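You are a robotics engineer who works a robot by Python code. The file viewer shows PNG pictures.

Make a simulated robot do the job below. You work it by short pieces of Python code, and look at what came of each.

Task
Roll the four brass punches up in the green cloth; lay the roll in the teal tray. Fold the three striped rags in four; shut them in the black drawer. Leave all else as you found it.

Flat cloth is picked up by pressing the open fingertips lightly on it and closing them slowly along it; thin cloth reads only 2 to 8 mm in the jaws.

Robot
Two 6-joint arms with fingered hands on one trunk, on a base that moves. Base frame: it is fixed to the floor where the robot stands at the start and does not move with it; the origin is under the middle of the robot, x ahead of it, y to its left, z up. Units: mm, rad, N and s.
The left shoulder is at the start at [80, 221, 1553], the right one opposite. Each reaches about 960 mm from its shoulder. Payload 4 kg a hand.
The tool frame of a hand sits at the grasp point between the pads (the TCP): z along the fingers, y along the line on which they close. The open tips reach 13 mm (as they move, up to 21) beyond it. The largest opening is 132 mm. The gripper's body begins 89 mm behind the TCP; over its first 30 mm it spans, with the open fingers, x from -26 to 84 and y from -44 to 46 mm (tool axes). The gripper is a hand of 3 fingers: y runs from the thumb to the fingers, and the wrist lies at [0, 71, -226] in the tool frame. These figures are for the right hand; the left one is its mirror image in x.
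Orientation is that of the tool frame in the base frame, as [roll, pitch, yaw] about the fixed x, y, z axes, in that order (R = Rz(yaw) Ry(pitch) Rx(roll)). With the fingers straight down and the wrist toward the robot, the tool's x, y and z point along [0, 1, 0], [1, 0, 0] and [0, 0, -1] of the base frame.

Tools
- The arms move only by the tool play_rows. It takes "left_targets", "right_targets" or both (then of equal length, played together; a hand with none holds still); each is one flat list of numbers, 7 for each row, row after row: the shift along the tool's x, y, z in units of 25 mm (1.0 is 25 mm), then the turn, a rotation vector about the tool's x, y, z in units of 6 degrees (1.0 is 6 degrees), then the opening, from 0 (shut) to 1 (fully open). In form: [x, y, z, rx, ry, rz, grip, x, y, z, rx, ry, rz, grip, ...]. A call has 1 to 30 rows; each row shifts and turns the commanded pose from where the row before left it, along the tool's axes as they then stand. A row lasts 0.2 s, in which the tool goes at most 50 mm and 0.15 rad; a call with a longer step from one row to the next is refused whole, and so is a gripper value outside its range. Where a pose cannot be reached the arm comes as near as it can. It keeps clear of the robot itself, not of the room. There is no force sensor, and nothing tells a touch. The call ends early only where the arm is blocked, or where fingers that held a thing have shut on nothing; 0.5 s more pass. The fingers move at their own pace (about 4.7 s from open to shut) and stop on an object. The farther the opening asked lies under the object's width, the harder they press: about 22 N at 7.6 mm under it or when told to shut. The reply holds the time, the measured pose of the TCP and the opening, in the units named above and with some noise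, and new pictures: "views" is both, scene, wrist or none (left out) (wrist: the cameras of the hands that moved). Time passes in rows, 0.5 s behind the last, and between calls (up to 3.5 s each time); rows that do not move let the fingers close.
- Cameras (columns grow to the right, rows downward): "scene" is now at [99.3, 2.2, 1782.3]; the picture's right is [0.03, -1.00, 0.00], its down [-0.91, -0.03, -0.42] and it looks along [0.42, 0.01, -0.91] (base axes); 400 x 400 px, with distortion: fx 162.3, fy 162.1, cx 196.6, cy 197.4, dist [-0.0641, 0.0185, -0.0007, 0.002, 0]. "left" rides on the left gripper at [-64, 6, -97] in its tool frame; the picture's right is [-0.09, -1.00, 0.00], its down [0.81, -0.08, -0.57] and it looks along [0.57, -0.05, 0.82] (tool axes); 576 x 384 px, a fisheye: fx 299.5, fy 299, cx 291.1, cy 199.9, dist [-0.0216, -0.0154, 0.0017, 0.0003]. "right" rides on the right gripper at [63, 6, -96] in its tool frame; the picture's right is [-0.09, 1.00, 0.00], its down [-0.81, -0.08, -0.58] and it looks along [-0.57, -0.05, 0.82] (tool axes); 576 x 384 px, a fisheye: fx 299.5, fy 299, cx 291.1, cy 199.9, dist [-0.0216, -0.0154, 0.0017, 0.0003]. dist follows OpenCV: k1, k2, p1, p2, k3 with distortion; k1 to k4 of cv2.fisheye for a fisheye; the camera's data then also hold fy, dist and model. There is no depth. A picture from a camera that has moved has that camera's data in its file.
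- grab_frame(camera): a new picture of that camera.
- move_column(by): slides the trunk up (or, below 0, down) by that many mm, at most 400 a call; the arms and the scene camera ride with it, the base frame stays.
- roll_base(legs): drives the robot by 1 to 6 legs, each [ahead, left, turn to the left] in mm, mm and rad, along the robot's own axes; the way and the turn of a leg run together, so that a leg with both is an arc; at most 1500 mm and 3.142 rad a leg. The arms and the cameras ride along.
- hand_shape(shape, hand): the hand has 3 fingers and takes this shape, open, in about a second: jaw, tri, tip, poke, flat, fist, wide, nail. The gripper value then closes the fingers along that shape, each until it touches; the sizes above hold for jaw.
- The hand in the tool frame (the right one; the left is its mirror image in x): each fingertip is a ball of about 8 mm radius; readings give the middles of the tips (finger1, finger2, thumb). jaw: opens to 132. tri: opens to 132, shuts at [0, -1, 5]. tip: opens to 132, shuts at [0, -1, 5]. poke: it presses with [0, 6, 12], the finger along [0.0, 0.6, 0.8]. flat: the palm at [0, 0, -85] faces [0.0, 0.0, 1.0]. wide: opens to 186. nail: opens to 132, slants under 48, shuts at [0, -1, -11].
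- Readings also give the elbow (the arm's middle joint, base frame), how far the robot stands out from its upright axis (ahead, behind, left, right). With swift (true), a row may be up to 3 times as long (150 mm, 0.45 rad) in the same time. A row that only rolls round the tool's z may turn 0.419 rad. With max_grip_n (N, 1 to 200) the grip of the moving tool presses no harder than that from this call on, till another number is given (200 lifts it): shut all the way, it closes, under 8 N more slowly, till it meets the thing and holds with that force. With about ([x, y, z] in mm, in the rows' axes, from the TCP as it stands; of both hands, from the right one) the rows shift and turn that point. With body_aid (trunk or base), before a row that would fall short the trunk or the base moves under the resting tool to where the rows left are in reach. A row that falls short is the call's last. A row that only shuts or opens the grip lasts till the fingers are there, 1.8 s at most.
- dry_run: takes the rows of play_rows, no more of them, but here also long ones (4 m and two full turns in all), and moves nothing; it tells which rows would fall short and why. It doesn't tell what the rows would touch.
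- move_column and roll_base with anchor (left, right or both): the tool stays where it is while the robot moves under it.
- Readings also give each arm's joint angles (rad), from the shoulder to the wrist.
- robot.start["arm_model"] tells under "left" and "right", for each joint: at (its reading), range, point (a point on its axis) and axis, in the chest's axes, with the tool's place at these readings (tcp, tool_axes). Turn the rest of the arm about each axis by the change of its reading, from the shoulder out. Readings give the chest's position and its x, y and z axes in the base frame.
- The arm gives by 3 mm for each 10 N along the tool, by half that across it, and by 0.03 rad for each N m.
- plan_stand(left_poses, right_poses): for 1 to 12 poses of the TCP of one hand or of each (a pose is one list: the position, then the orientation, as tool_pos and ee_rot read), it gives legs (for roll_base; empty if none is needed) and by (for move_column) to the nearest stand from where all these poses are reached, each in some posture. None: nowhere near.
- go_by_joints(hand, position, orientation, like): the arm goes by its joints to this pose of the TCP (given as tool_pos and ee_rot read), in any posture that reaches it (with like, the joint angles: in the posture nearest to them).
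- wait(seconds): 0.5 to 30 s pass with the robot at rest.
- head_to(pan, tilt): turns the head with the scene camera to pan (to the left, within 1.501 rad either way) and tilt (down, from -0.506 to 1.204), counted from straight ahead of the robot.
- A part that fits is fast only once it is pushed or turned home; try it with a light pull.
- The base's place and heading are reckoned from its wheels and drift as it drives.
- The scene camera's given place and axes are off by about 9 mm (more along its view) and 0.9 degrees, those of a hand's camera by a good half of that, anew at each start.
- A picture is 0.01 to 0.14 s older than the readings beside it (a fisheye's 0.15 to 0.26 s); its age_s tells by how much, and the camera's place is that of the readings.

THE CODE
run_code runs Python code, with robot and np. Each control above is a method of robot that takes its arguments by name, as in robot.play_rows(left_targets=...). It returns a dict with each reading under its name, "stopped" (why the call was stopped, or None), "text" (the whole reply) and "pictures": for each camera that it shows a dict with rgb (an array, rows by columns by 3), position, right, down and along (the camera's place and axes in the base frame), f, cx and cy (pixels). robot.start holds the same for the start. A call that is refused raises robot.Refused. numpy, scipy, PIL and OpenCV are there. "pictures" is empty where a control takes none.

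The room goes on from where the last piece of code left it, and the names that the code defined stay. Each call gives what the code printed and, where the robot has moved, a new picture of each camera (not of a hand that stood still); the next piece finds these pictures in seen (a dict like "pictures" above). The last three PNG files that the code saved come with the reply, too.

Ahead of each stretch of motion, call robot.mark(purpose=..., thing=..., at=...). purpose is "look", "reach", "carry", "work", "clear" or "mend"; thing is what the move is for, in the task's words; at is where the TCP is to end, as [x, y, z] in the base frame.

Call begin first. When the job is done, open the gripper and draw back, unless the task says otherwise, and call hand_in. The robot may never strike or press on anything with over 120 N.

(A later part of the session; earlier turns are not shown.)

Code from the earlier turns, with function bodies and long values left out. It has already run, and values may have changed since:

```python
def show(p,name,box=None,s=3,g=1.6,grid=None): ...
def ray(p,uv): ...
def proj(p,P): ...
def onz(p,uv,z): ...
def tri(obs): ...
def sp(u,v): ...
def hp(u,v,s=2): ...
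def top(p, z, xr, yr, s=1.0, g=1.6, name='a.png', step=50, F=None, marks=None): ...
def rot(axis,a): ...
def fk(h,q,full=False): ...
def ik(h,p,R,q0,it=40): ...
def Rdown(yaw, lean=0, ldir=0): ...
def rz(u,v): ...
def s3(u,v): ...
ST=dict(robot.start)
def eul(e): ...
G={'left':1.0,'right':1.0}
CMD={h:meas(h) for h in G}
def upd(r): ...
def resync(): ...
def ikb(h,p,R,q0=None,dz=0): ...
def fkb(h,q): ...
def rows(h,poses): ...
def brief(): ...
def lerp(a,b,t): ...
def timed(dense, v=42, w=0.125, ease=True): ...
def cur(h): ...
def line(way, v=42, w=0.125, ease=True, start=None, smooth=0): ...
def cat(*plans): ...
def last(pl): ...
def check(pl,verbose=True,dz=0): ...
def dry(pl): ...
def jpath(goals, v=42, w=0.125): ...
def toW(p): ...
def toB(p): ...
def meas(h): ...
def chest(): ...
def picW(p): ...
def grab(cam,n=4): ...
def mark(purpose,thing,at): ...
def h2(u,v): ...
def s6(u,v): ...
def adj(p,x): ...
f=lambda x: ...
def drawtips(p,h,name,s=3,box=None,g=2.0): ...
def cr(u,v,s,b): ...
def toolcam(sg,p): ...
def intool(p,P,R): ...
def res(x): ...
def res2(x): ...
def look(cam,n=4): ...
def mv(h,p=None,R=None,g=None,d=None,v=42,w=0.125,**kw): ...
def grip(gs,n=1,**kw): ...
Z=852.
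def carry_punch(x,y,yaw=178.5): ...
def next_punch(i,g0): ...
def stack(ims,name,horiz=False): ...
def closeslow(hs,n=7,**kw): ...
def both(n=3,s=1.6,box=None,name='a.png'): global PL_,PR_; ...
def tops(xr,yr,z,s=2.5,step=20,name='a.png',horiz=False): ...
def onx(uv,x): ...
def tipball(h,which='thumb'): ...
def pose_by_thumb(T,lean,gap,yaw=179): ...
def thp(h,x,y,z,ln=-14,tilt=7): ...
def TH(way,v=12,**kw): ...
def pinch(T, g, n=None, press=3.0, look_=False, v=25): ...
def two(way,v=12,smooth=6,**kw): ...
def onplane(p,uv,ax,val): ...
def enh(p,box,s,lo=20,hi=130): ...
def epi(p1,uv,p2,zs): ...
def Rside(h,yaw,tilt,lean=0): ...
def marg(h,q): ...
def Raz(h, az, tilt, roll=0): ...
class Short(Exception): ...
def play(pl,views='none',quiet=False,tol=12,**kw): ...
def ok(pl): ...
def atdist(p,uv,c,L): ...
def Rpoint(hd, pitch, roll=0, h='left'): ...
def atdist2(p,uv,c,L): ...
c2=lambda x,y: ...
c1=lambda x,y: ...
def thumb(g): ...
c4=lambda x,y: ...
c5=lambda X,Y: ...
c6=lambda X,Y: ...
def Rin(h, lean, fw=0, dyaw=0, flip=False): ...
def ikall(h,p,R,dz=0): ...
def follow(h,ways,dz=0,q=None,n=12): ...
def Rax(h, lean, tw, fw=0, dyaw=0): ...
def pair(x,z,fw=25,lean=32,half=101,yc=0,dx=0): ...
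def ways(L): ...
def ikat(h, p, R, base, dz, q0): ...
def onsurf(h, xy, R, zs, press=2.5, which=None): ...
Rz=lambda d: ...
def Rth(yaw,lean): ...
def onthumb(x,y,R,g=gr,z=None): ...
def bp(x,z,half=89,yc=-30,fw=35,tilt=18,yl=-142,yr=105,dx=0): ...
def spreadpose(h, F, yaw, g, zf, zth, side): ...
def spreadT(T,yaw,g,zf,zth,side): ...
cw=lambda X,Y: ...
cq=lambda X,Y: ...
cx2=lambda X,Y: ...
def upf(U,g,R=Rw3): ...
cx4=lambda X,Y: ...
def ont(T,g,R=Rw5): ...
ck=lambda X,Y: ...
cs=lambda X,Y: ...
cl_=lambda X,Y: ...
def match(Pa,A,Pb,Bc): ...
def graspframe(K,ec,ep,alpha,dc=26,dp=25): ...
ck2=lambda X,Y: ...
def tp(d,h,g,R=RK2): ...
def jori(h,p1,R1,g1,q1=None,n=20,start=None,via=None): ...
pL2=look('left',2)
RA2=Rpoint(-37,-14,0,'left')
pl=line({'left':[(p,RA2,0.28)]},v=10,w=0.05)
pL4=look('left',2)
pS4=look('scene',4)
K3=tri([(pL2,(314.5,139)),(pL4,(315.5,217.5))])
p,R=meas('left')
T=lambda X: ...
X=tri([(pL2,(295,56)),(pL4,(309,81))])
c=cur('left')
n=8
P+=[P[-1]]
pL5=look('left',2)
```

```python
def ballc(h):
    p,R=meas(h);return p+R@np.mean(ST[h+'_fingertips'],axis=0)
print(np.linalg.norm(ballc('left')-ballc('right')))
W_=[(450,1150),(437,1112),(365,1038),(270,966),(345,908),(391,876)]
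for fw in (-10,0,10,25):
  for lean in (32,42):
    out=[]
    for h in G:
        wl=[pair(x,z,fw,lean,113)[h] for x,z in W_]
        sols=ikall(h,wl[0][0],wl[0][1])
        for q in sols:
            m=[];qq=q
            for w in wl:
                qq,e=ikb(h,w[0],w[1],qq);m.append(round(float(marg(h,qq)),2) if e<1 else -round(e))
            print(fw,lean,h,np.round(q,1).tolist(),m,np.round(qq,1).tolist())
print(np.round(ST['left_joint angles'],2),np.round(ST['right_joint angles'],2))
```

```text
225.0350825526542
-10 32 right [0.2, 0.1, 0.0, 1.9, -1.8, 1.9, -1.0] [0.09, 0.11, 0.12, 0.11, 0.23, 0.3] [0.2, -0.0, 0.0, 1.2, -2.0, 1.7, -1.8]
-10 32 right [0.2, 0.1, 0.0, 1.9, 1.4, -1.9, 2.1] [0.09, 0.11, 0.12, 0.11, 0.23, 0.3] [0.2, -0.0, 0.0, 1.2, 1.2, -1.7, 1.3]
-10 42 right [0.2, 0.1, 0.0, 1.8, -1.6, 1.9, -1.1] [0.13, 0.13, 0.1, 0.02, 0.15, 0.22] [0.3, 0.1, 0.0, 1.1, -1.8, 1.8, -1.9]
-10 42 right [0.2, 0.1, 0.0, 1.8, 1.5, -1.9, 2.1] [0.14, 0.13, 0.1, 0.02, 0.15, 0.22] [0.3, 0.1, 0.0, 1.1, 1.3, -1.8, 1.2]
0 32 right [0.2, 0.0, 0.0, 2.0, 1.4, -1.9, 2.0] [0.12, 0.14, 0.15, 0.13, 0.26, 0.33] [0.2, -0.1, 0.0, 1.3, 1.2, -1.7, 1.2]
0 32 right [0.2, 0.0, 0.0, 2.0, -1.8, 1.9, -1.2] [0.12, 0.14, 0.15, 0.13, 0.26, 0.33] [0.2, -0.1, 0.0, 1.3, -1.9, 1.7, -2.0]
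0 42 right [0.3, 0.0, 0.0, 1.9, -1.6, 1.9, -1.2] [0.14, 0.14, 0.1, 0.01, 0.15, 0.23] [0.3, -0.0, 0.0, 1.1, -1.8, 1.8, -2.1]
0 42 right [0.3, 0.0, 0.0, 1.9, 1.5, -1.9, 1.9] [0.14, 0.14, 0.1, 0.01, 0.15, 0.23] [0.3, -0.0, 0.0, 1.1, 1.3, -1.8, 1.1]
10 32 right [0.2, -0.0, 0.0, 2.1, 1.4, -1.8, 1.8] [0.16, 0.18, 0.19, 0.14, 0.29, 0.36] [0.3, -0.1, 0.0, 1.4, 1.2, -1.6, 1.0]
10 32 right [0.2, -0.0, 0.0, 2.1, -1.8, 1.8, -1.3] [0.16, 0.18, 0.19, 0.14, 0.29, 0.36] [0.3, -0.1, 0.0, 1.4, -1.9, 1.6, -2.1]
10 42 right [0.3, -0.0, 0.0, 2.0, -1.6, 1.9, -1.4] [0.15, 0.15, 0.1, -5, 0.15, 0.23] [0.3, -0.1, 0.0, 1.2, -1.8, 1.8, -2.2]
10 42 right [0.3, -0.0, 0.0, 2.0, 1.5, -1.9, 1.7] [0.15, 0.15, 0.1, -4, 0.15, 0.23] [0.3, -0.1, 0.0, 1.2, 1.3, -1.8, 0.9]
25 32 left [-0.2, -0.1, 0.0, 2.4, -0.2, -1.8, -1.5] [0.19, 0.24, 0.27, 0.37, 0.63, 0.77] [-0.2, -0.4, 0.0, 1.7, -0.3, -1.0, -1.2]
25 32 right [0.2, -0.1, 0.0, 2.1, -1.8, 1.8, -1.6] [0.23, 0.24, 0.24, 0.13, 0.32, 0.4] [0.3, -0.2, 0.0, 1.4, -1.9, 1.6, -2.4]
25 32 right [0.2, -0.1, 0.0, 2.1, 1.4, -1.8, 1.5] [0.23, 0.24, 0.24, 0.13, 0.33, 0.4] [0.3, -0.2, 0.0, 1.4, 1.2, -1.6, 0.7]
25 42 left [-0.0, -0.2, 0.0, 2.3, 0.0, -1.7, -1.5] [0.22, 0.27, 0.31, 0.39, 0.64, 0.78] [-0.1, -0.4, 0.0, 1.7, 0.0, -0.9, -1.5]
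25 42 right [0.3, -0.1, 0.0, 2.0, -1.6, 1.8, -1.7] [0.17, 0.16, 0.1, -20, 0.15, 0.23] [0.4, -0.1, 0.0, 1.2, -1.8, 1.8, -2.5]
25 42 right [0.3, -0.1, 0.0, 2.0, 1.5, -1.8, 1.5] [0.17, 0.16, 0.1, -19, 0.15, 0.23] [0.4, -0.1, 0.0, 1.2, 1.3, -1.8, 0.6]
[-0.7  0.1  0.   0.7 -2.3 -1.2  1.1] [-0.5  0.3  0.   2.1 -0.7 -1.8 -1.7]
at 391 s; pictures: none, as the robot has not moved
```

```python
def p2(x,z,fwl=25,fwr=15,lean=32,half=111,yl=-130,yr=-55,yc=0,dx=0):
    Rl=rot([0,1,0],-np.radians(fwl))@rot([1,0,0],-np.radians(lean))@Rdown(yl)
    Rr=rot([0,1,0],-np.radians(fwr))@rot([1,0,0],np.radians(lean))@Rdown(yr)
    return {'left':(np.array([x+dx,yc+half,z])-Rl@[0,0,4.5],Rl,0),'right':(np.array([x-dx,yc-half,z])-Rr@[0,0,4.5],Rr,0)}
print(np.round(p2(450,1150)['left'][1],2))
seq=[p2(450,1150,32,20),p2(437,1108,30,15),p2(365,1034,20,10),p2(270,962,10,5),p2(345,904,5,5),p2(391,872,5,5)]
qs={'left':np.array([-.2,-.1,0,2.4,-.2,-1.8,-2.2]),'right':np.array([.2,-.1,0,2.1,1.4,-1.8,1.])}
for h in G:
    q=qs[h]
    for i,s in enumerate(seq):
        q,e=ikb(h,s[h][0],s[h][1],q);print(h,round(e,1),round(marg(h,q),2),np.round(q,2))
        if i==0: qs[h]=q
N=40
D={h:jori(h,seq[0][h][0],seq[0][h][1],0,qs[h],n=N) for h in G}
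# grips on an arc
a0=ballc('right')-ballc('left');a0=CMD['right'][0]+CMD['right'][1]@[0,0,4.5]-CMD['left'][0]-CMD['left'][1]@[0,0,4.5]
m0=(CMD['right'][0]+CMD['right'][1]@[0,0,4.5]+CMD['left'][0]+CMD['left'][1]@[0,0,4.5])/2;m1=np.array([450,0,1150.]);a1=np.array([0,-222.,0])
tw=[]
for i in range(1,N+1):
    t=i/N;u=a0/np.linalg.norm(a0)*(1-t)+a1/222*t;u/=np.linalg.norm(u);L=np.linalg.norm(a0)*(1-t)+222*t-22*np.sin(np.pi*t)
    m=m0*(1-t)+m1*t+np.array([15,0,10])*np.sin(np.pi*t)
    for h,sg in (('left',-1),('right',1)):
        R=D[h][i][1];D[h][i]=(m+sg*u*L/2-R@[0,0,4.5],R,0)
    def nrm(R,e,n,d):
        e=R@e;ax=np.cross(e,d);an=np.arctan2(np.linalg.norm(ax),e@d);return rot(ax/np.linalg.norm(ax),an)@(R@n),np.degrees(an)
    nl,bl=nrm(D['left'][i][1],np.array([.9,0,.44]),np.array([0,1.,0]),u);nr,br=nrm(D['right'][i][1],np.array([.7,0,.7]),np.array([0,-1.,0]),-u)
    if i%4==0 or i==1: print(i,round(np.degrees(np.arctan2(np.cross(nl,nr)@u,nl@nr))),round(bl),round(br),np.round(nl,1),np.round(nr,1))
plS=timed(D,v=30,w=0.13);print(check(plS),ok(plS))
```

```text
[[ 0.6 -0.8  0.4]
 [-0.6 -0.7 -0.5]
 [ 0.6  0.1 -0.8]]
left 0.1 0.14 [-0.2 -0.4  0.   2.4 -0.2 -1.1 -2. ]
left 0.0 0.21 [-0.2 -0.4  0.   2.4 -0.2 -1.  -1.9]
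left 0.1 0.28 [-0.2 -0.6  0.   2.3 -0.2 -0.9 -1.9]
left 0.0 0.38 [-0.3 -0.7  0.   2.2 -0.2 -0.9 -1.7]
left 0.0 0.66 [-0.2 -0.5  0.   1.9 -0.1 -0.9 -1.9]
left 0.0 0.83 [-0.1 -0.3  0.   1.7 -0.1 -0.9 -1.9]
right 59.6 0.0 [ 0.2  0.   0.   2.1  1.3 -2.   1.2]
right 57.8 0.0 [ 0.2 -0.   0.   2.   1.3 -2.   1.2]
right 52.6 0.0 [ 0.2 -0.2  0.   2.   1.2 -2.   1. ]
right 47.9 0.0 [ 0.3 -0.4  0.   1.9  1.  -2.   0.8]
right 0.0 0.01 [ 0.2 -0.2  0.   1.5  1.  -2.   0.7]
right 0.1 0.09 [ 0.2 -0.   0.   1.3  1.  -1.9  0.6]
1 57 8 9 [-0.5 -0.8  0.1] [ 0.4 -0.9 -0.1]
4 43 8 12 [-0.4 -0.9 -0. ] [ 0.3 -0.9 -0.1]
8 25 16 20 [-0.3 -0.9 -0.2] [ 0.2 -1.  -0.3]
12 12 29 27 [-0.2 -0.9 -0.3] [-0.  -0.9 -0.4]
16 3 44 32 [-0.3 -0.8 -0.5] [-0.2 -0.8 -0.5]
20 0 57 35 [-0.5 -0.7 -0.6] [-0.5 -0.7 -0.6]
24 1 65 37 [-0.7 -0.4 -0.6] [-0.7 -0.5 -0.6]
28 4 66 40 [-0.9 -0.2 -0.4] [-0.8 -0.3 -0.5]
32 2 61 43 [-1.  -0.1 -0.2] [-1.  -0.1 -0.3]
36 -6 53 47 [-1.  -0.  -0.1] [-1. -0. -0.]
40 -23 44 44 [-1.  -0.  -0.1] [-1.  -0.   0.3]
check left 28 rows margin 0.14 jump 0.17 bad [] qend [-0.17, -0.39, 0.0, 2.43, -0.17, -1.07, -1.97]
check right 28 rows margin 0.00 jump 0.12 bad [(17, 2), (18, 3), (19, 4), (20, 4), (21, 5), (22, 5), (23, 6), (24, 6), (25, 6), (26, 40), (27, 60)] qend [0.19, 0.01, 0.0, 2.08, 1.3, -2.01, 1.2]
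right hand would fall short: row 26, 27, 28 (row 26: joint 5 at its end (1 is at the shoulder); short by 8.0 mm and 0.122 rad; the last pose is in reach with the trunk moved by -450.0 mm; with body_aid the robot looks for a place from which the rows are in reach)
False False
at 391 s; pictures: scene
```

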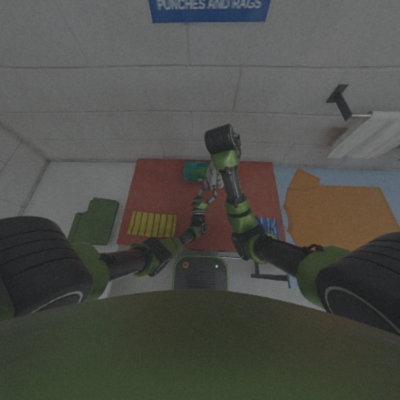

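```python
def Rr_(fw,lean,yr): return rot([0,1,0],-np.radians(fw))@rot([1,0,0],np.radians(lean))@Rdown(yr)
for yr in (-55,-70,-85):
  for lean in (15,25,32):
    for fw in (5,15,30):
        R=Rr_(fw,lean,yr);q=np.array([.2,-.1,0,2.1,1.4,-1.8,1.]);m=[]
        for x,z in [(450,1150),(365,1034),(270,962),(345,904),(391,872)]:
            q,e=ikb('right',[x,-111,z],R,q);m.append(round(float(marg('right',q)),2) if e<1 else -1)
        y=R[:,1];k=np.array([0,0,-1.]);ax=np.cross(y,k);an=np.arctan2(np.linalg.norm(ax),y@k);zz=rot(ax/np.linalg.norm(ax),an)@R[:,2]
        print(yr,lean,fw,m,'bend',round(np.degrees(an)),'misor',round(135-np.degrees(np.arctan2(zz[1],zz[0]))))
```

```text
-55 15 5 [-1, -1, 0.08, 0.17, 0.23] bend 81 misor 21
-55 15 15 [-1, 0.03, 0.23, 0.3, 0.35] bend 87 misor 28
-55 15 30 [-1, 0.26, 0.44, 0.53, 0.57] bend 96 misor 40
-55 25 5 [-1, -1, -1, 0.08, 0.15] bend 73 misor 25
-55 25 15 [-1, -1, 0.07, 0.18, 0.25] bend 79 misor 31
-55 25 30 [-1, 0.12, 0.22, 0.34, 0.41] bend 89 misor 41
-55 32 5 [-1, -1, -1, 0.02, 0.1] bend 68 misor 28
-55 32 15 [-1, -1, -1, 0.09, 0.17] bend 74 misor 33
-55 32 30 [-1, 0.03, 0.07, 0.22, 0.3] bend 85 misor 42
-70 15 5 [-1, 0.07, 0.21, 0.3, 0.35] bend 78 misor 33
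-70 15 15 [-1, 0.18, 0.34, 0.41, 0.46] bend 82 misor 41
-70 15 30 [0.14, 0.36, 0.43, 0.61, 0.65] bend 88 misor 53
-70 25 5 [-1, 0.02, 0.08, 0.19, 0.26] bend 69 misor 35
-70 25 15 [-1, 0.09, 0.15, 0.27, 0.34] bend 73 misor 42
-70 25 30 [0.09, 0.22, 0.25, 0.39, 0.46] bend 80 misor 52
-70 32 5 [-1, -1, -1, 0.12, 0.19] bend 62 misor 37
-70 32 15 [-1, 0.03, 0.03, 0.17, 0.25] bend 67 misor 42
-70 32 30 [0.05, 0.11, 0.08, 0.26, 0.34] bend 75 misor 51
-85 15 5 [0.05, 0.23, 0.37, 0.45, 0.5] bend 76 misor 45
-85 15 15 [0.14, 0.34, 0.47, 0.56, 0.6] bend 77 misor 53
-85 15 30 [0.25, 0.37, 0.41, 0.65, 0.76] bend 80 misor 65
-85 25 5 [0.08, 0.17, 0.21, 0.33, 0.39] bend 66 misor 45
-85 25 15 [0.14, 0.24, 0.26, 0.39, 0.45] bend 67 misor 51
-85 25 30 [0.25, 0.34, 0.29, 0.47, 0.54] bend 71 misor 61
-85 32 5 [0.1, 0.13, 0.11, 0.24, 0.31] bend 59 misor 45
-85 32 15 [0.13, 0.17, 0.12, 0.28, 0.35] bend 61 misor 51
-85 32 30 [0.2, 0.22, 0.12, 0.32, 0.4] bend 66 misor 59
at 391 s; pictures: none, as the robot has not moved
```

```python
def p2(x,z,fwl=25,fwr=15,ll=32,lr=26,half=111,yl=-135,yr=-80,yc=0,dx=0):
    Rl=rot([0,1,0],-np.radians(fwl))@rot([1,0,0],-np.radians(ll))@Rdown(yl)
    Rr=Rr_(fwr,lr,yr)
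    return {'left':(np.array([x+dx,yc+half,z])-Rl@[0,0,4.5],Rl,0),'right':(np.array([x-dx,yc-half,z])-Rr@[0,0,4.5],Rr,0)}
S0=p2(455,1140,30,30,half=109)
for h in G:
    qs[h],e=ikb(h,S0[h][0],S0[h][1],qs[h] if h=='left' else np.array([.2,-.1,0,2.1,1.4,-1.8,1.3]));print(h,e,marg(h,qs[h]),np.round(qs[h],2))
D={h:jori(h,S0[h][0],S0[h][1],0,qs[h],n=N) for h in G}
m1=np.array([455,0,1140.]);a1=np.array([0,-218.,0])
for i in range(1,N+1):
    t=i/N;u=a0/np.linalg.norm(a0)*(1-t)+a1/218*t;u/=np.linalg.norm(u);L=np.linalg.norm(a0)*(1-t)+218*t-24*np.sin(np.pi*t)**.7
    m=m0*(1-t)+m1*t+np.array([15,0,0])*np.sin(np.pi*t)
    for h,sg in (('left',-1),('right',1)):
        R=D[h][i][1];D[h][i]=(m+sg*u*L/2-R@[0,0,4.5],R,0)
plS=timed(D,v=30,w=0.135)
print([np.round(p[0]).tolist() for p in plS['left'][::4]]);print([np.round(p[0]).tolist() for p in plS['right'][::4]])
if check(plS) and ok(plS):
    mark('work','white striped rag',S0['right'][0]);play(plS)
    pr=look('right',2);pl_=look('left',2);ps=look('scene',3)
    show(pr,'a.png',s=1.8,g=1.2);show(pl_,'c.png',s=1.8,g=1.2);show(ps,'b.png',box=(120,110,280,270),s=5,g=1.3)
```

```text
left 0.001094325145338334 0.172767558353204 [-0.2 -0.4  0.   2.4 -0.1 -1.  -2.1]
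right 0.041746528624182204 0.1993748755539575 [ 0.2 -0.2  0.   2.2  1.2 -1.8  1.3]
[[532.0, -47.0, 981.0], [524.0, -21.0, 998.0], [515.0, 9.0, 1018.0], [506.0, 39.0, 1043.0], [495.0, 65.0, 1073.0], [481.0, 85.0, 1102.0], [465.0, 101.0, 1128.0]]
[[569.0, -51.0, 1204.0], [558.0, -64.0, 1203.0], [546.0, -79.0, 1199.0], [530.0, -94.0, 1189.0], [511.0, -105.0, 1175.0], [490.0, -110.0, 1160.0], [467.0, -110.0, 1149.0]]
check left 28 rows margin 0.17 jump 0.18 bad [] qend [-0.16, -0.37, 0.0, 2.39, -0.13, -1.03, -2.06]
check right 28 rows margin 0.15 jump 0.12 bad [] qend [0.18, -0.15, 0.0, 2.19, 1.21, -1.81, 1.32]
left [ 453.7  110.4 1143.5] err [ 0.6 -1.   0.2] rot 0.2 gap 0.0 q [-0.17, -0.37, 0.0, 2.4, -0.14, -1.03, -2.05]
right [ 451.5 -108.7 1145.5] err [-1.5  2.2  2. ] rot 0.4 gap 0.0 q [0.18, -0.16, 0.0, 2.2, 1.22, -1.81, 1.32]
t 397.4 chest z 1555.2 stopped None
at 399 s; pictures: scene, right, left, a.png, c.png, b.png
```

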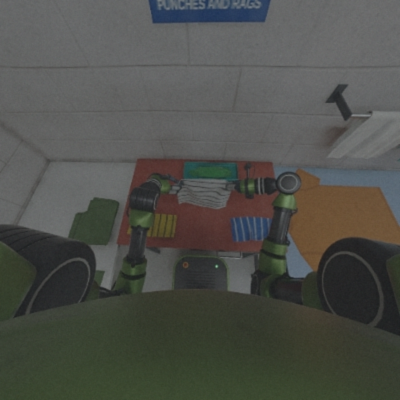

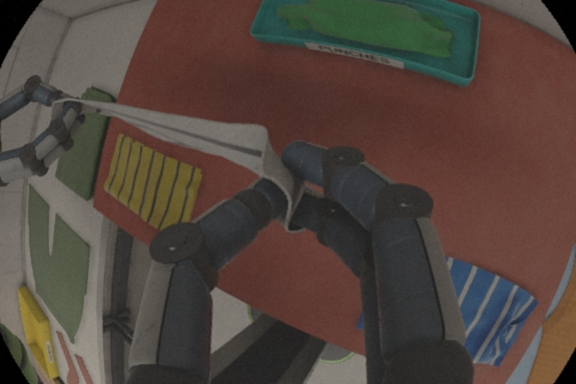

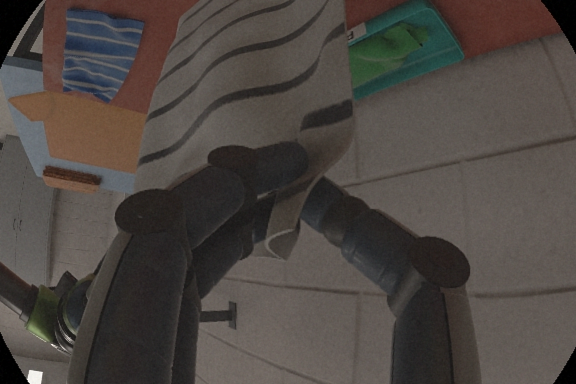

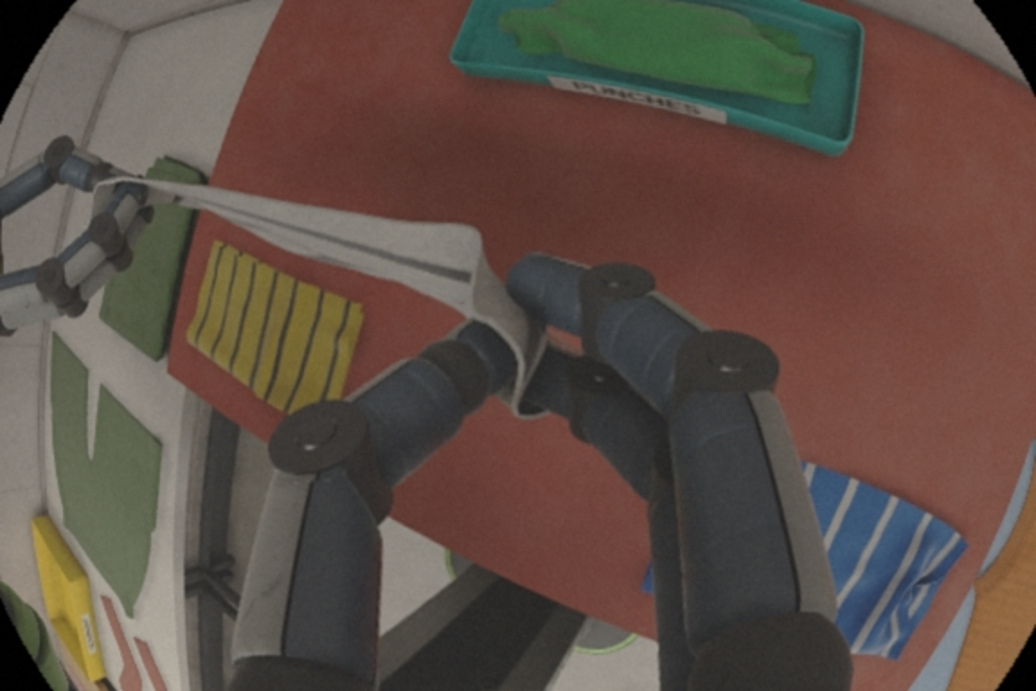

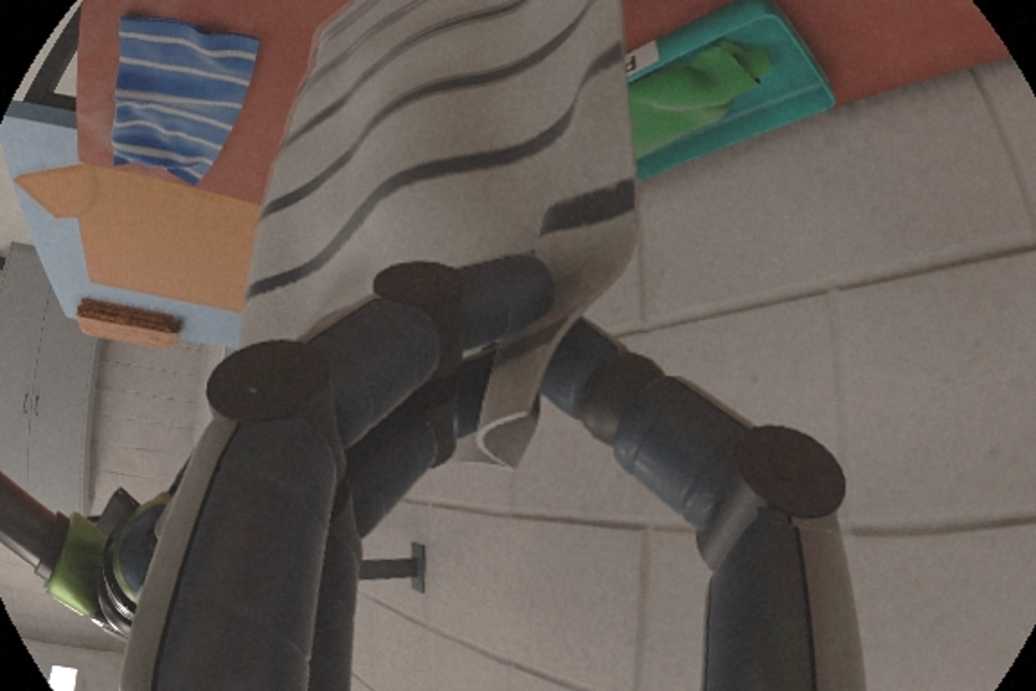

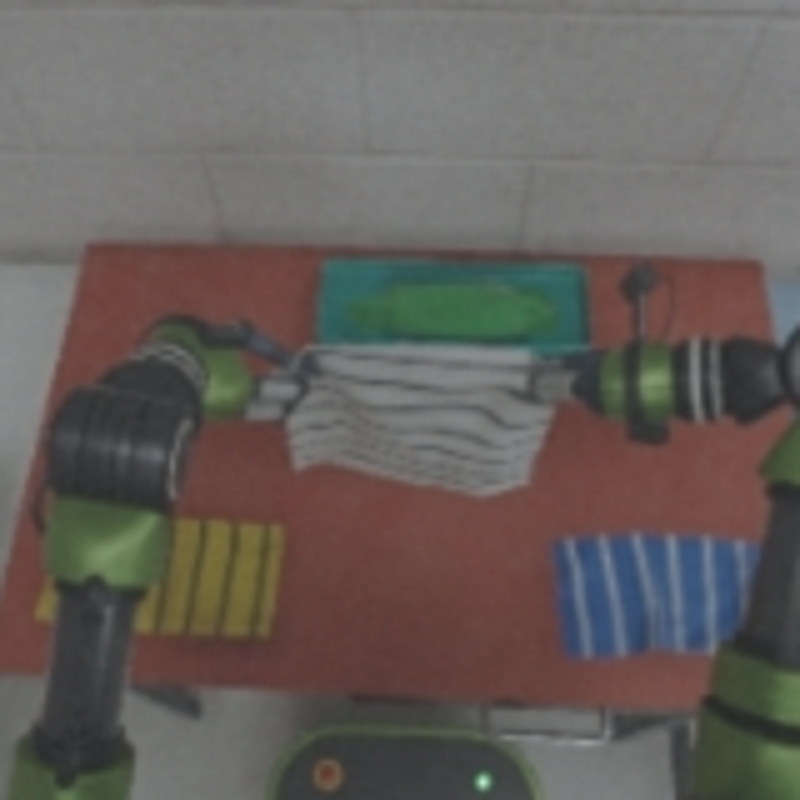

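```python
H_=108
seq=[p2(446,1100,28,27,half=H_),p2(433,1074,26,25,half=H_),p2(372,1030,20,20,half=H_),p2(280,964,12,12,half=H_)]
pl=line(ways(seq),v=16,w=0.1,smooth=8)
if check(pl) and ok(pl):
    mark('work','white striped rag',seq[-1]['right'][0]);play(pl)
    pr=look('right',2);pl_=look('left',2);ps=look('scene',4)
    stack([top(p,Z+1,(220,520),(-200,200),s=1.5,g=1.4,name=None) for p in (pr,pl_)],'a.png');top(ps,Z+1,(200,560),(-240,240),s=2,g=1.4,name='b.png')
```

```text
check left 18 rows margin 0.19 jump 0.03 bad [] qend [-0.33, -0.73, 0.0, 2.18, -0.26, -0.8, -1.78]
check right 18 rows margin 0.19 jump 0.03 bad [] qend [0.29, -0.52, 0.0, 1.99, 1.09, -1.81, 1.03]
right hand would fall short: row 17, 18 (row 17: the arm would meet the robot's body; short by 11.0 mm and 0.017 rad; the last pose is in reach with the trunk moved by -650.0 mm; with body_aid the robot looks for a place from which the rows are in reach)
at 399 s; pictures: scene
```

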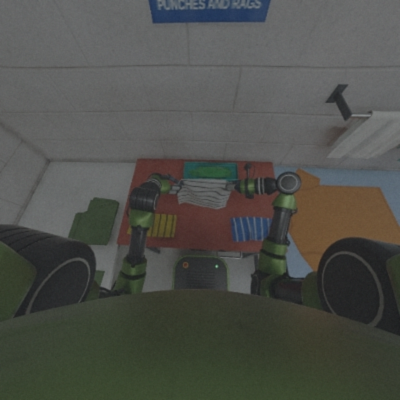

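```python
seq=[p2(468,1100,28,27,half=H_),p2(458,1074,26,25,half=H_),p2(397,1030,20,18,half=H_),p2(305,964,12,8,half=H_)]
pl=line(ways(seq),v=16,w=0.1,smooth=8)
if check(pl) and ok(pl):
    mark('work','white striped rag',seq[-1]['right'][0]);play(pl)
    pr=look('right',2);pl_=look('left',2);ps=look('scene',4)
    stack([top(p,Z+1,(240,540),(-200,200),s=1.5,g=1.4,name=None) for p in (pr,pl_)],'a.png');top(ps,Z+1,(200,560),(-240,240),s=2,g=1.4,name='b.png')
```

```text
check left 17 rows margin 0.20 jump 0.05 bad [] qend [-0.27, -0.67, 0.0, 2.15, -0.2, -0.83, -1.87]
check right 17 rows margin 0.19 jump 0.05 bad [] qend [0.25, -0.42, 0.0, 1.94, 1.1, -1.82, 1.15]
left [303.4 109.9 969.1] err [-0.8 -0.5  1.4] rot 0.3 gap 0.0 q [-0.27, -0.67, 0.0, 2.16, -0.2, -0.83, -1.87]
right [ 302.7 -108.9  969.9] err [-1.8  1.1  1.9] rot 0.5 gap 0.0 q [0.25, -0.43, 0.0, 1.94, 1.11, -1.83, 1.14]
t 402.9 chest z 1555.2 stopped None
at 403 s; pictures: scene, right, left, a.png, b.png
```

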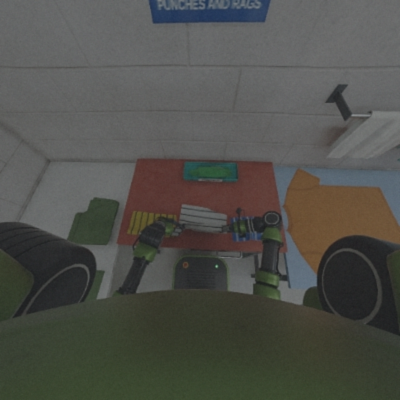

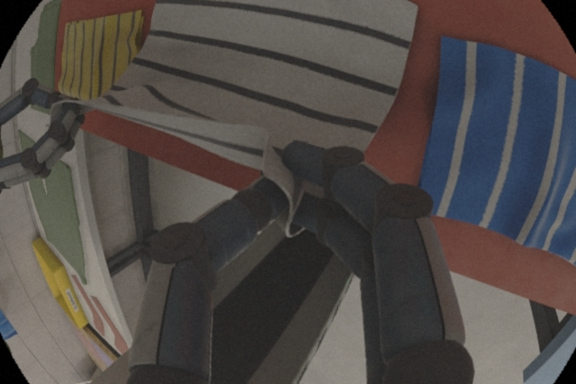

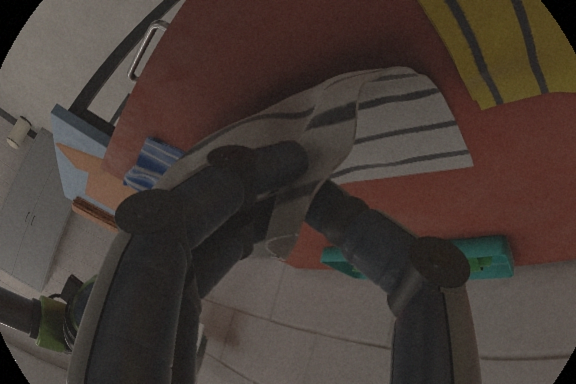

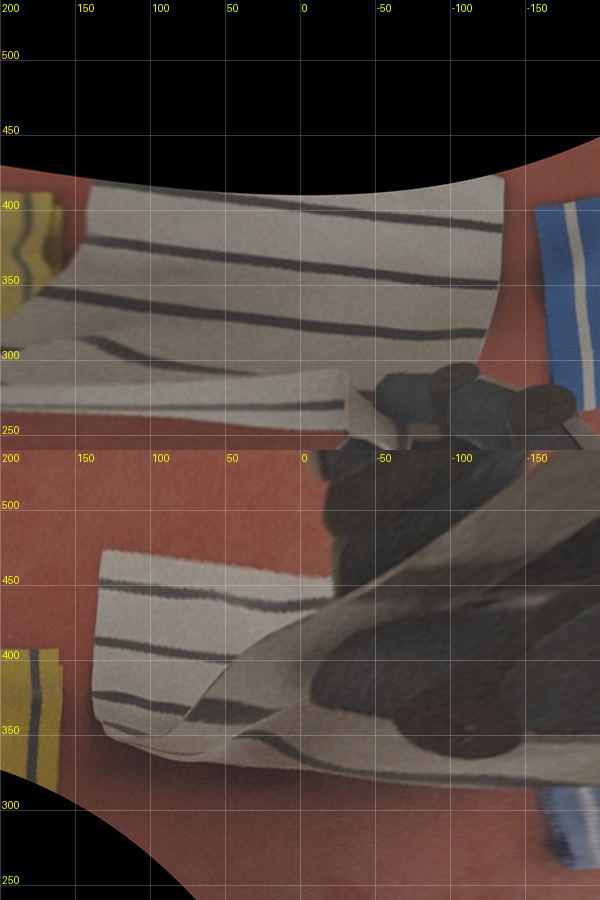

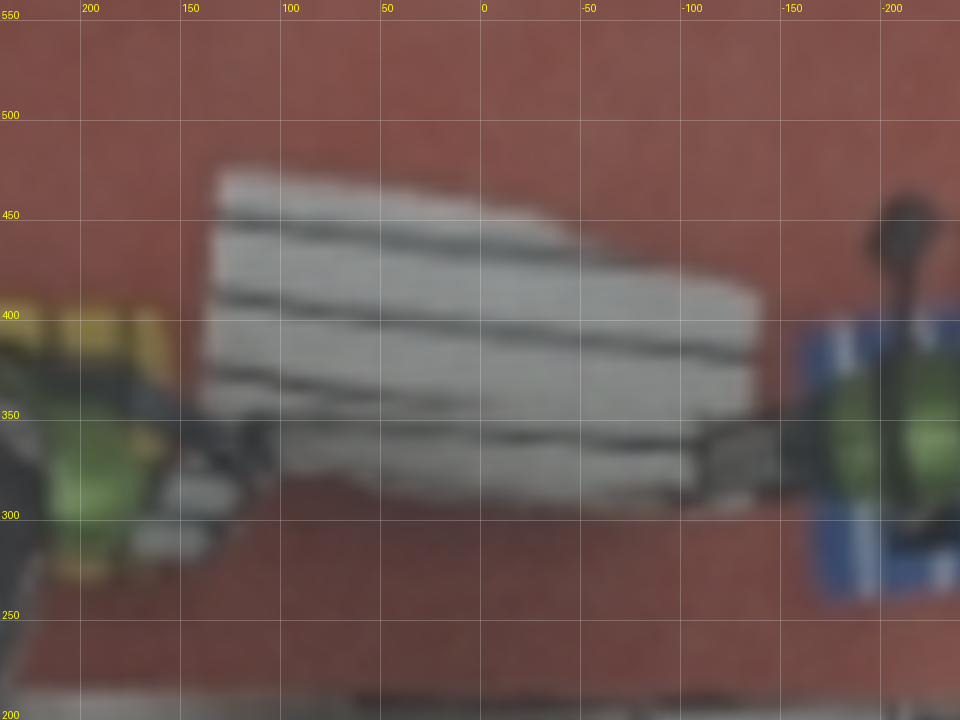

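```python
seq=[p2(400,1045,20,18,half=H_),p2(470,1108,28,27,half=H_),p2(530,1126,30,30,half=H_)]
pl=line(ways(seq),v=26,w=0.1,smooth=8)
if check(pl) and ok(pl):
    mark('mend','white striped rag',seq[-1]['right'][0]);play(pl)
    for i in range(3): grab('scene',1)
    pr=look('right',1);pl_=look('left',1);ps=look('scene',4)
    show(pr,'a.png',s=1.5,g=1.2);show(pl_,'c.png',s=1.5,g=1.2);show(ps,'b.png',box=(150,140,250,240),s=8,g=1.3)
```

```text
check left 12 rows margin 0.29 jump 0.07 bad [] qend [-0.12, -0.17, 0.0, 2.18, -0.09, -1.03, -2.1]
check right 12 rows margin 0.19 jump 0.06 bad [] qend [0.14, 0.03, 0.0, 1.95, 1.19, -1.76, 1.28]
left [ 528.1  110.1 1129.9] err [ 0.  -0.3  0.6] rot 0.1 gap 0.0 q [-0.13, -0.18, 0.0, 2.2, -0.1, -1.03, -2.1]
right [ 525.6 -107.9 1130.9] err [-2.4  2.   1.4] rot 0.5 gap 0.0 q [0.14, 0.02, 0.0, 1.97, 1.2, -1.76, 1.29]
t 406.1 chest z 1555.2 stopped None
at 409 s; pictures: scene, right, left, a.png, c.png, b.png
```

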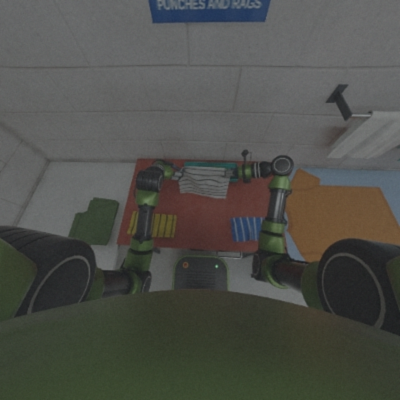

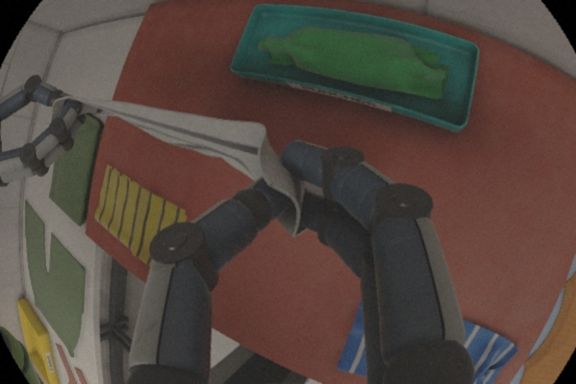

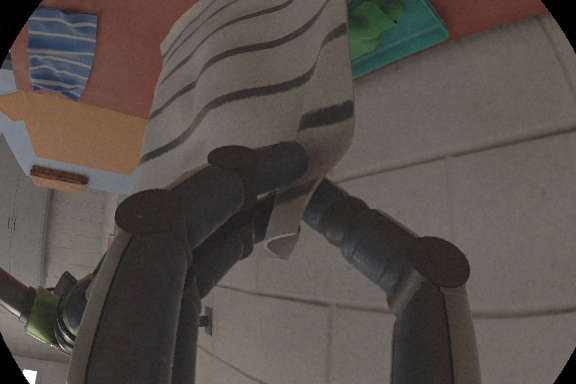

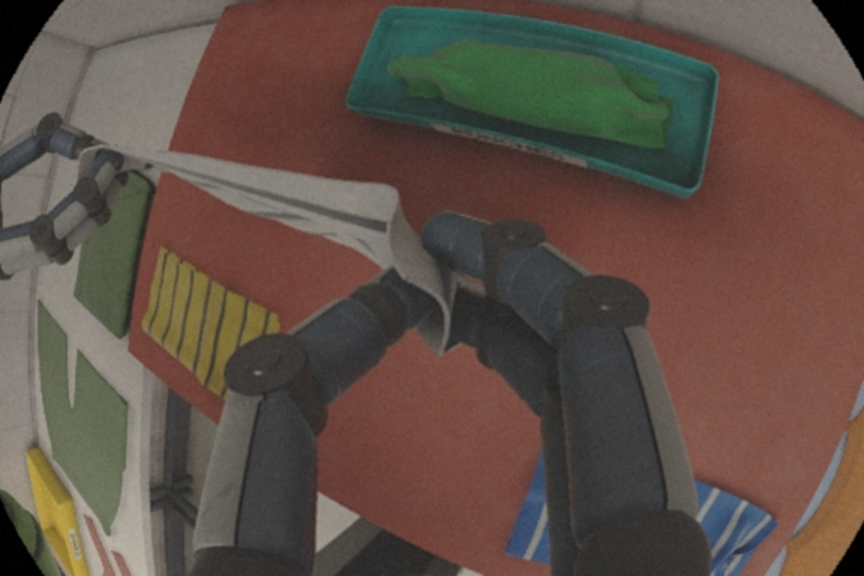

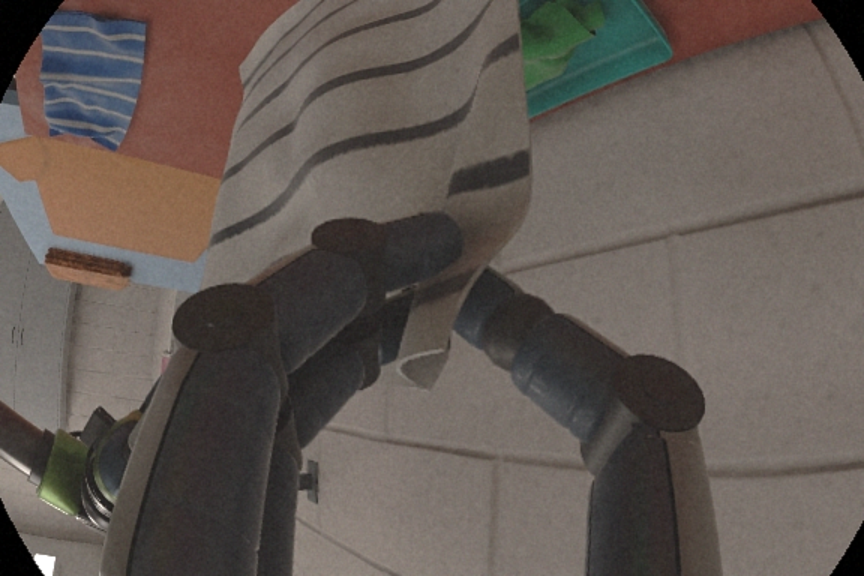

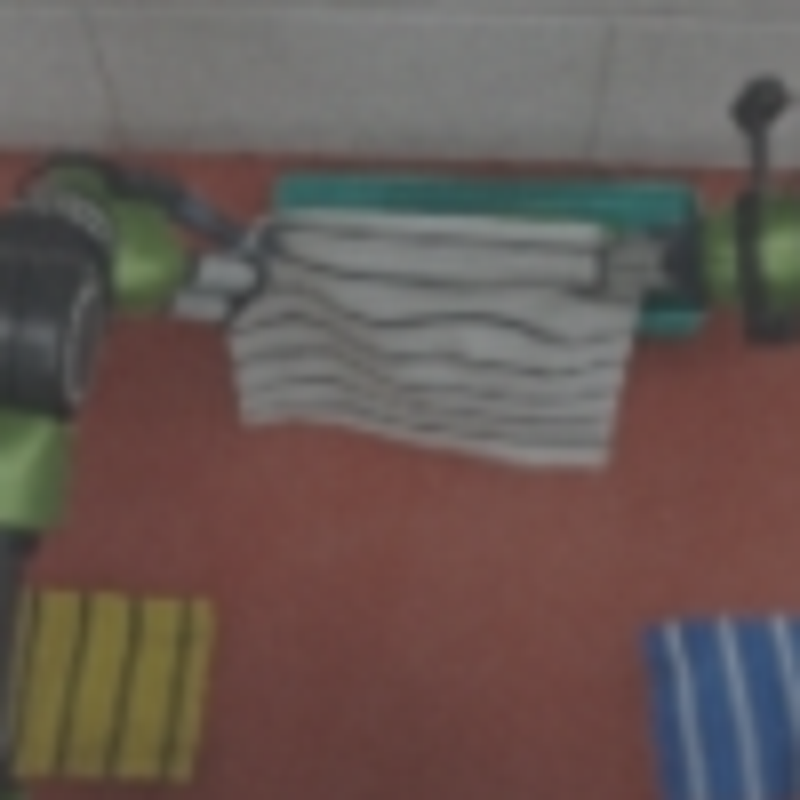

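```python
def onx(p,uv,x):
    d=ray(p,[uv])[0];o=p['position'];return o+d*(x-o[0])/d[0]
for uv in [(180.6,192.8),(190,192.5),(215,197.8),(225.9,198.1)]: print(onx(ps,uv,528),onz(ps,[uv],Z)[0])
print(tri([(ps,(225.9,198.1)),(pl_,(160,45))]))
enh(pr,(220,100,360,260),5,20,170).save('a.png');enh(pl_,(120,0,260,160),5,20,150).save('b.png')
```

```text
[528.  135.3 897.8] [550.  142.3 852. ]
[528.   78.4 905.1] [553.7  83.  852. ]
[528.  -74.8 837.7] [521.6 -73.6 852. ]
[ 528.  -142.9  837.5] [ 521.5 -140.7  852. ]
(array([ 502.2, -134.1,  891.7]), [1.3, 1.3])
at 409 s; pictures: a.png, b.png
```

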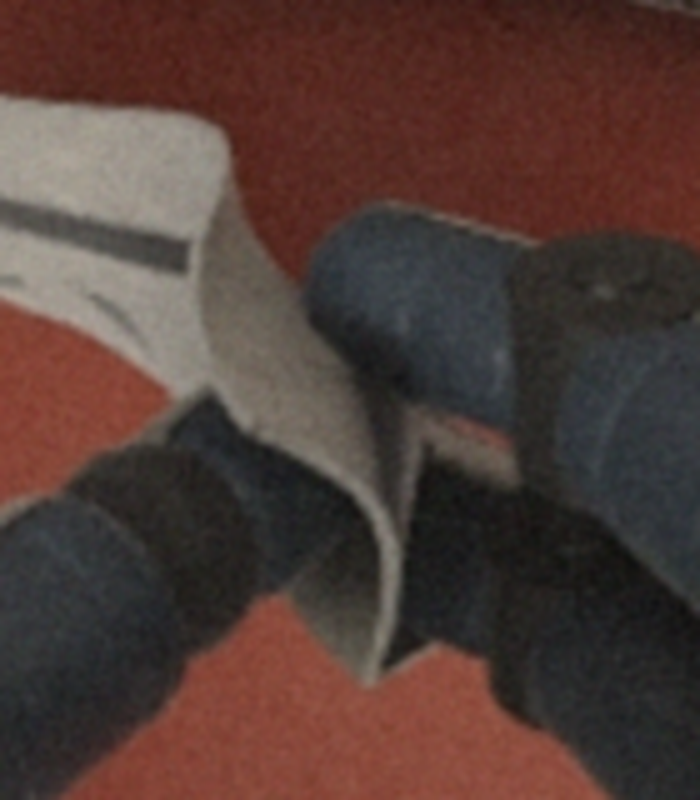

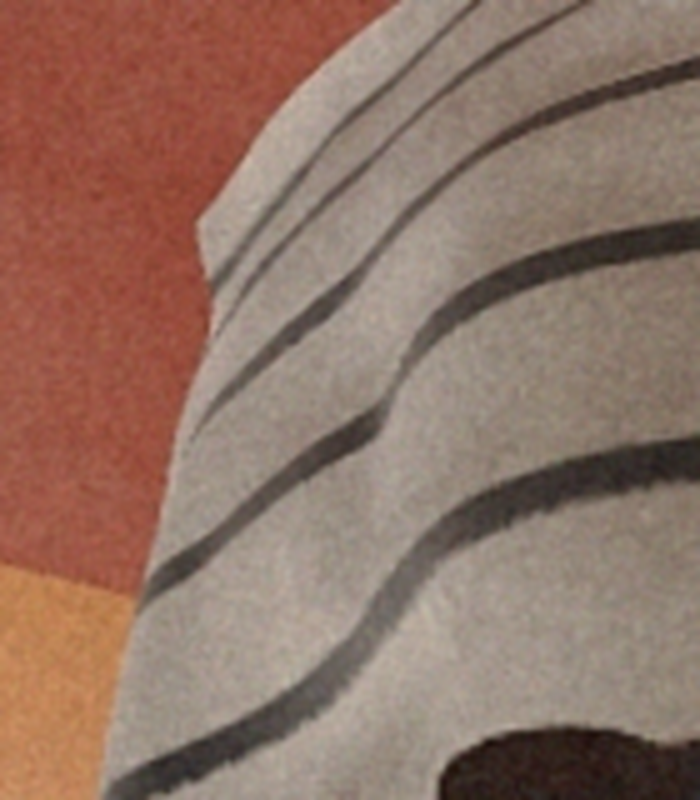

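```python
H_=107.5
seq=[p2(528,1090,30,28,half=H_),p2(500,1081,29,27,half=H_),p2(440,1070,26,24,half=H_),p2(395,1042,21,18,half=H_),p2(305,962,12,8,half=H_)]
pl=line(ways(seq),v=17,w=0.1,smooth=6)
if check(pl) and ok(pl):
    mark('work','white striped rag',seq[-1]['right'][0]);play(pl)
    pr=look('right',2);pl_=look('left',2);ps=look('scene',4)
    stack([top(p,Z+1,(240,540),(-200,200),s=1.5,g=1.4,name=None) for p in (pr,pl_)],'a.png');top(ps,Z+1,(200,560),(-240,240),s=2,g=1.4,name='b.png')
```

```text
check left 19 rows margin 0.31 jump 0.05 bad [] qend [-0.27, -0.67, 0.0, 2.15, -0.2, -0.82, -1.86]
check right 19 rows margin 0.19 jump 0.04 bad [] qend [0.24, -0.42, 0.0, 1.93, 1.1, -1.82, 1.14]
left [303.3 110.1 966.7] err [-0.9  0.2  1. ] rot 0.4 gap 0.0 q [-0.28, -0.67, 0.0, 2.15, -0.21, -0.83, -1.86]
right [ 302.3 -108.4  967.2] err [-2.1  1.   1.2] rot 0.2 gap 0.0 q [0.24, -0.44, 0.0, 1.94, 1.1, -1.82, 1.14]
t 413.1 chest z 1555.2 stopped None
at 413 s; pictures: scene, right, left, a.png, b.png
```

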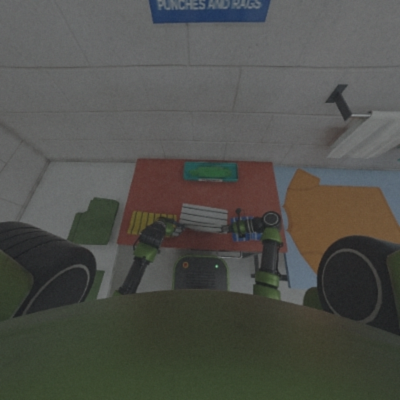

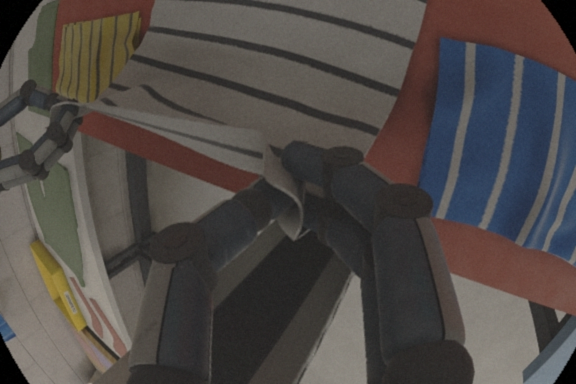

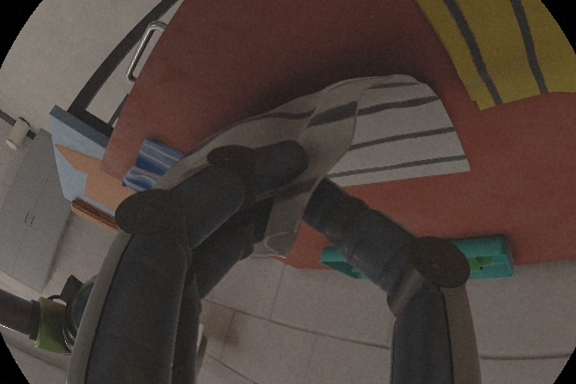

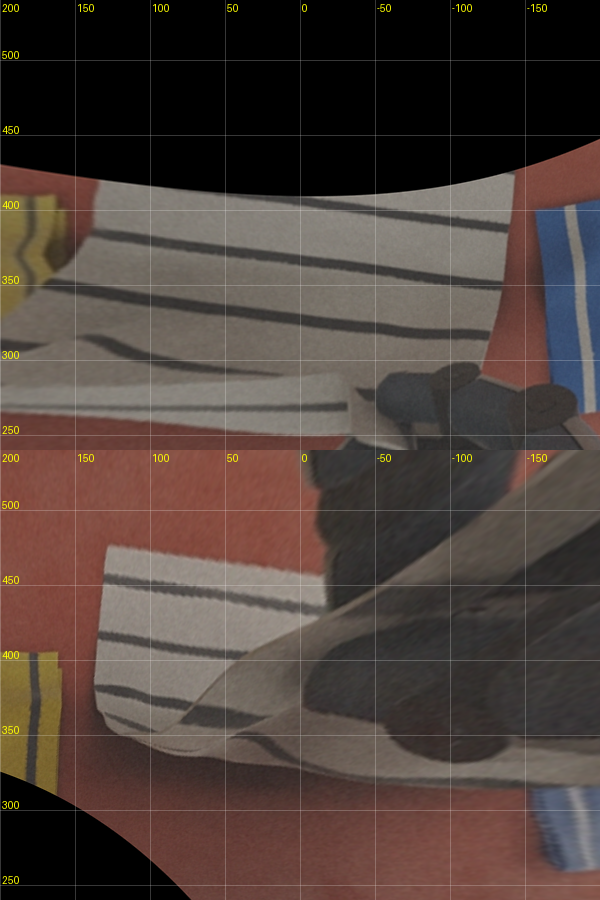

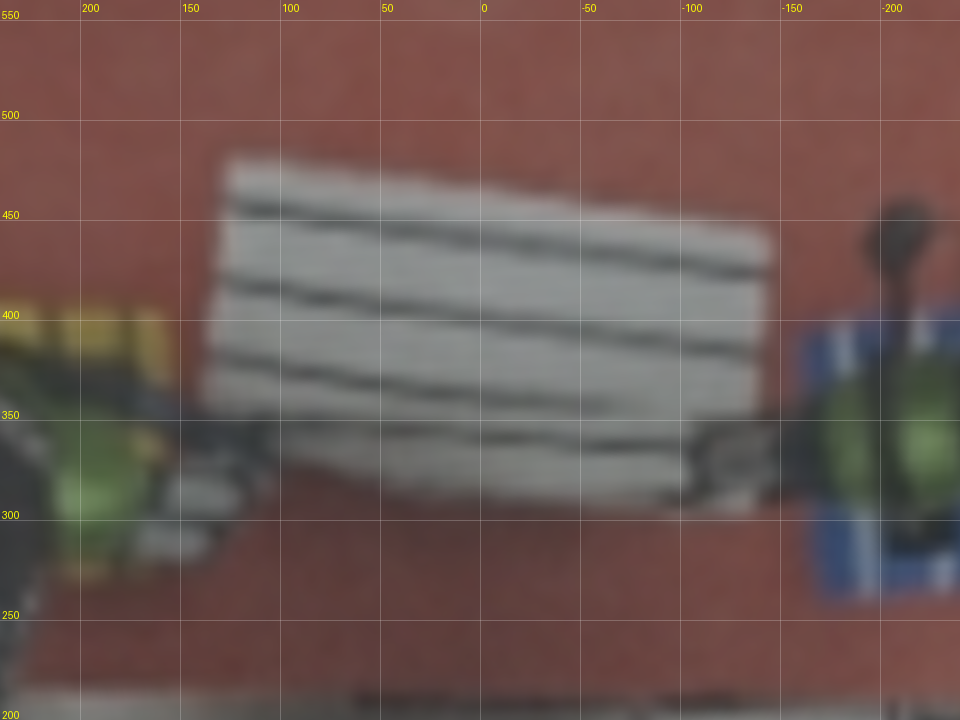

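```python
seq=[p2(330,922,10,8,half=H_,dx=8,yc=4),p2(385,906,8,8,lr=29,half=H_,dx=12,yc=1),p2(430,896,6,8,lr=30,half=H_,dx=12,yc=-3)]
pl=line(ways(seq),v=14,w=0.1,smooth=8)
if check(pl) and ok(pl):
    mark('work','white striped rag',seq[-1]['right'][0]);play(pl)
    pr=look('right',2);pl_=look('left',2);ps=look('scene',4)
    show(pr,'a.png',s=1.8,g=1.3);show(pl_,'c.png',s=1.8,g=1.3);top(ps,Z+1,(200,560),(-240,240),s=2,g=1.4,name='b.png')
```

```text
check left 13 rows margin 0.44 jump 0.04 bad [] qend [-0.14, -0.22, 0.0, 1.69, -0.07, -0.9, -2.06]
check right 13 rows margin 0.20 jump 0.05 bad [] qend [0.2, -0.07, 0.0, 1.4, 1.14, -1.73, 1.01]
left [441.3 106.5 899.4] err [-0.3 -0.4 -0.4] rot 0.4 gap 0.0 q [-0.14, -0.23, 0.0, 1.7, -0.07, -0.9, -2.06]
right [ 416.3 -110.8  901. ] err [-1.2  2.   1.1] rot 0.1 gap 0.0 q [0.2, -0.09, 0.0, 1.42, 1.14, -1.73, 1.01]
t 416.2 chest z 1555.2 stopped None
at 416 s; pictures: scene, right, left, a.png, c.png, b.png
```

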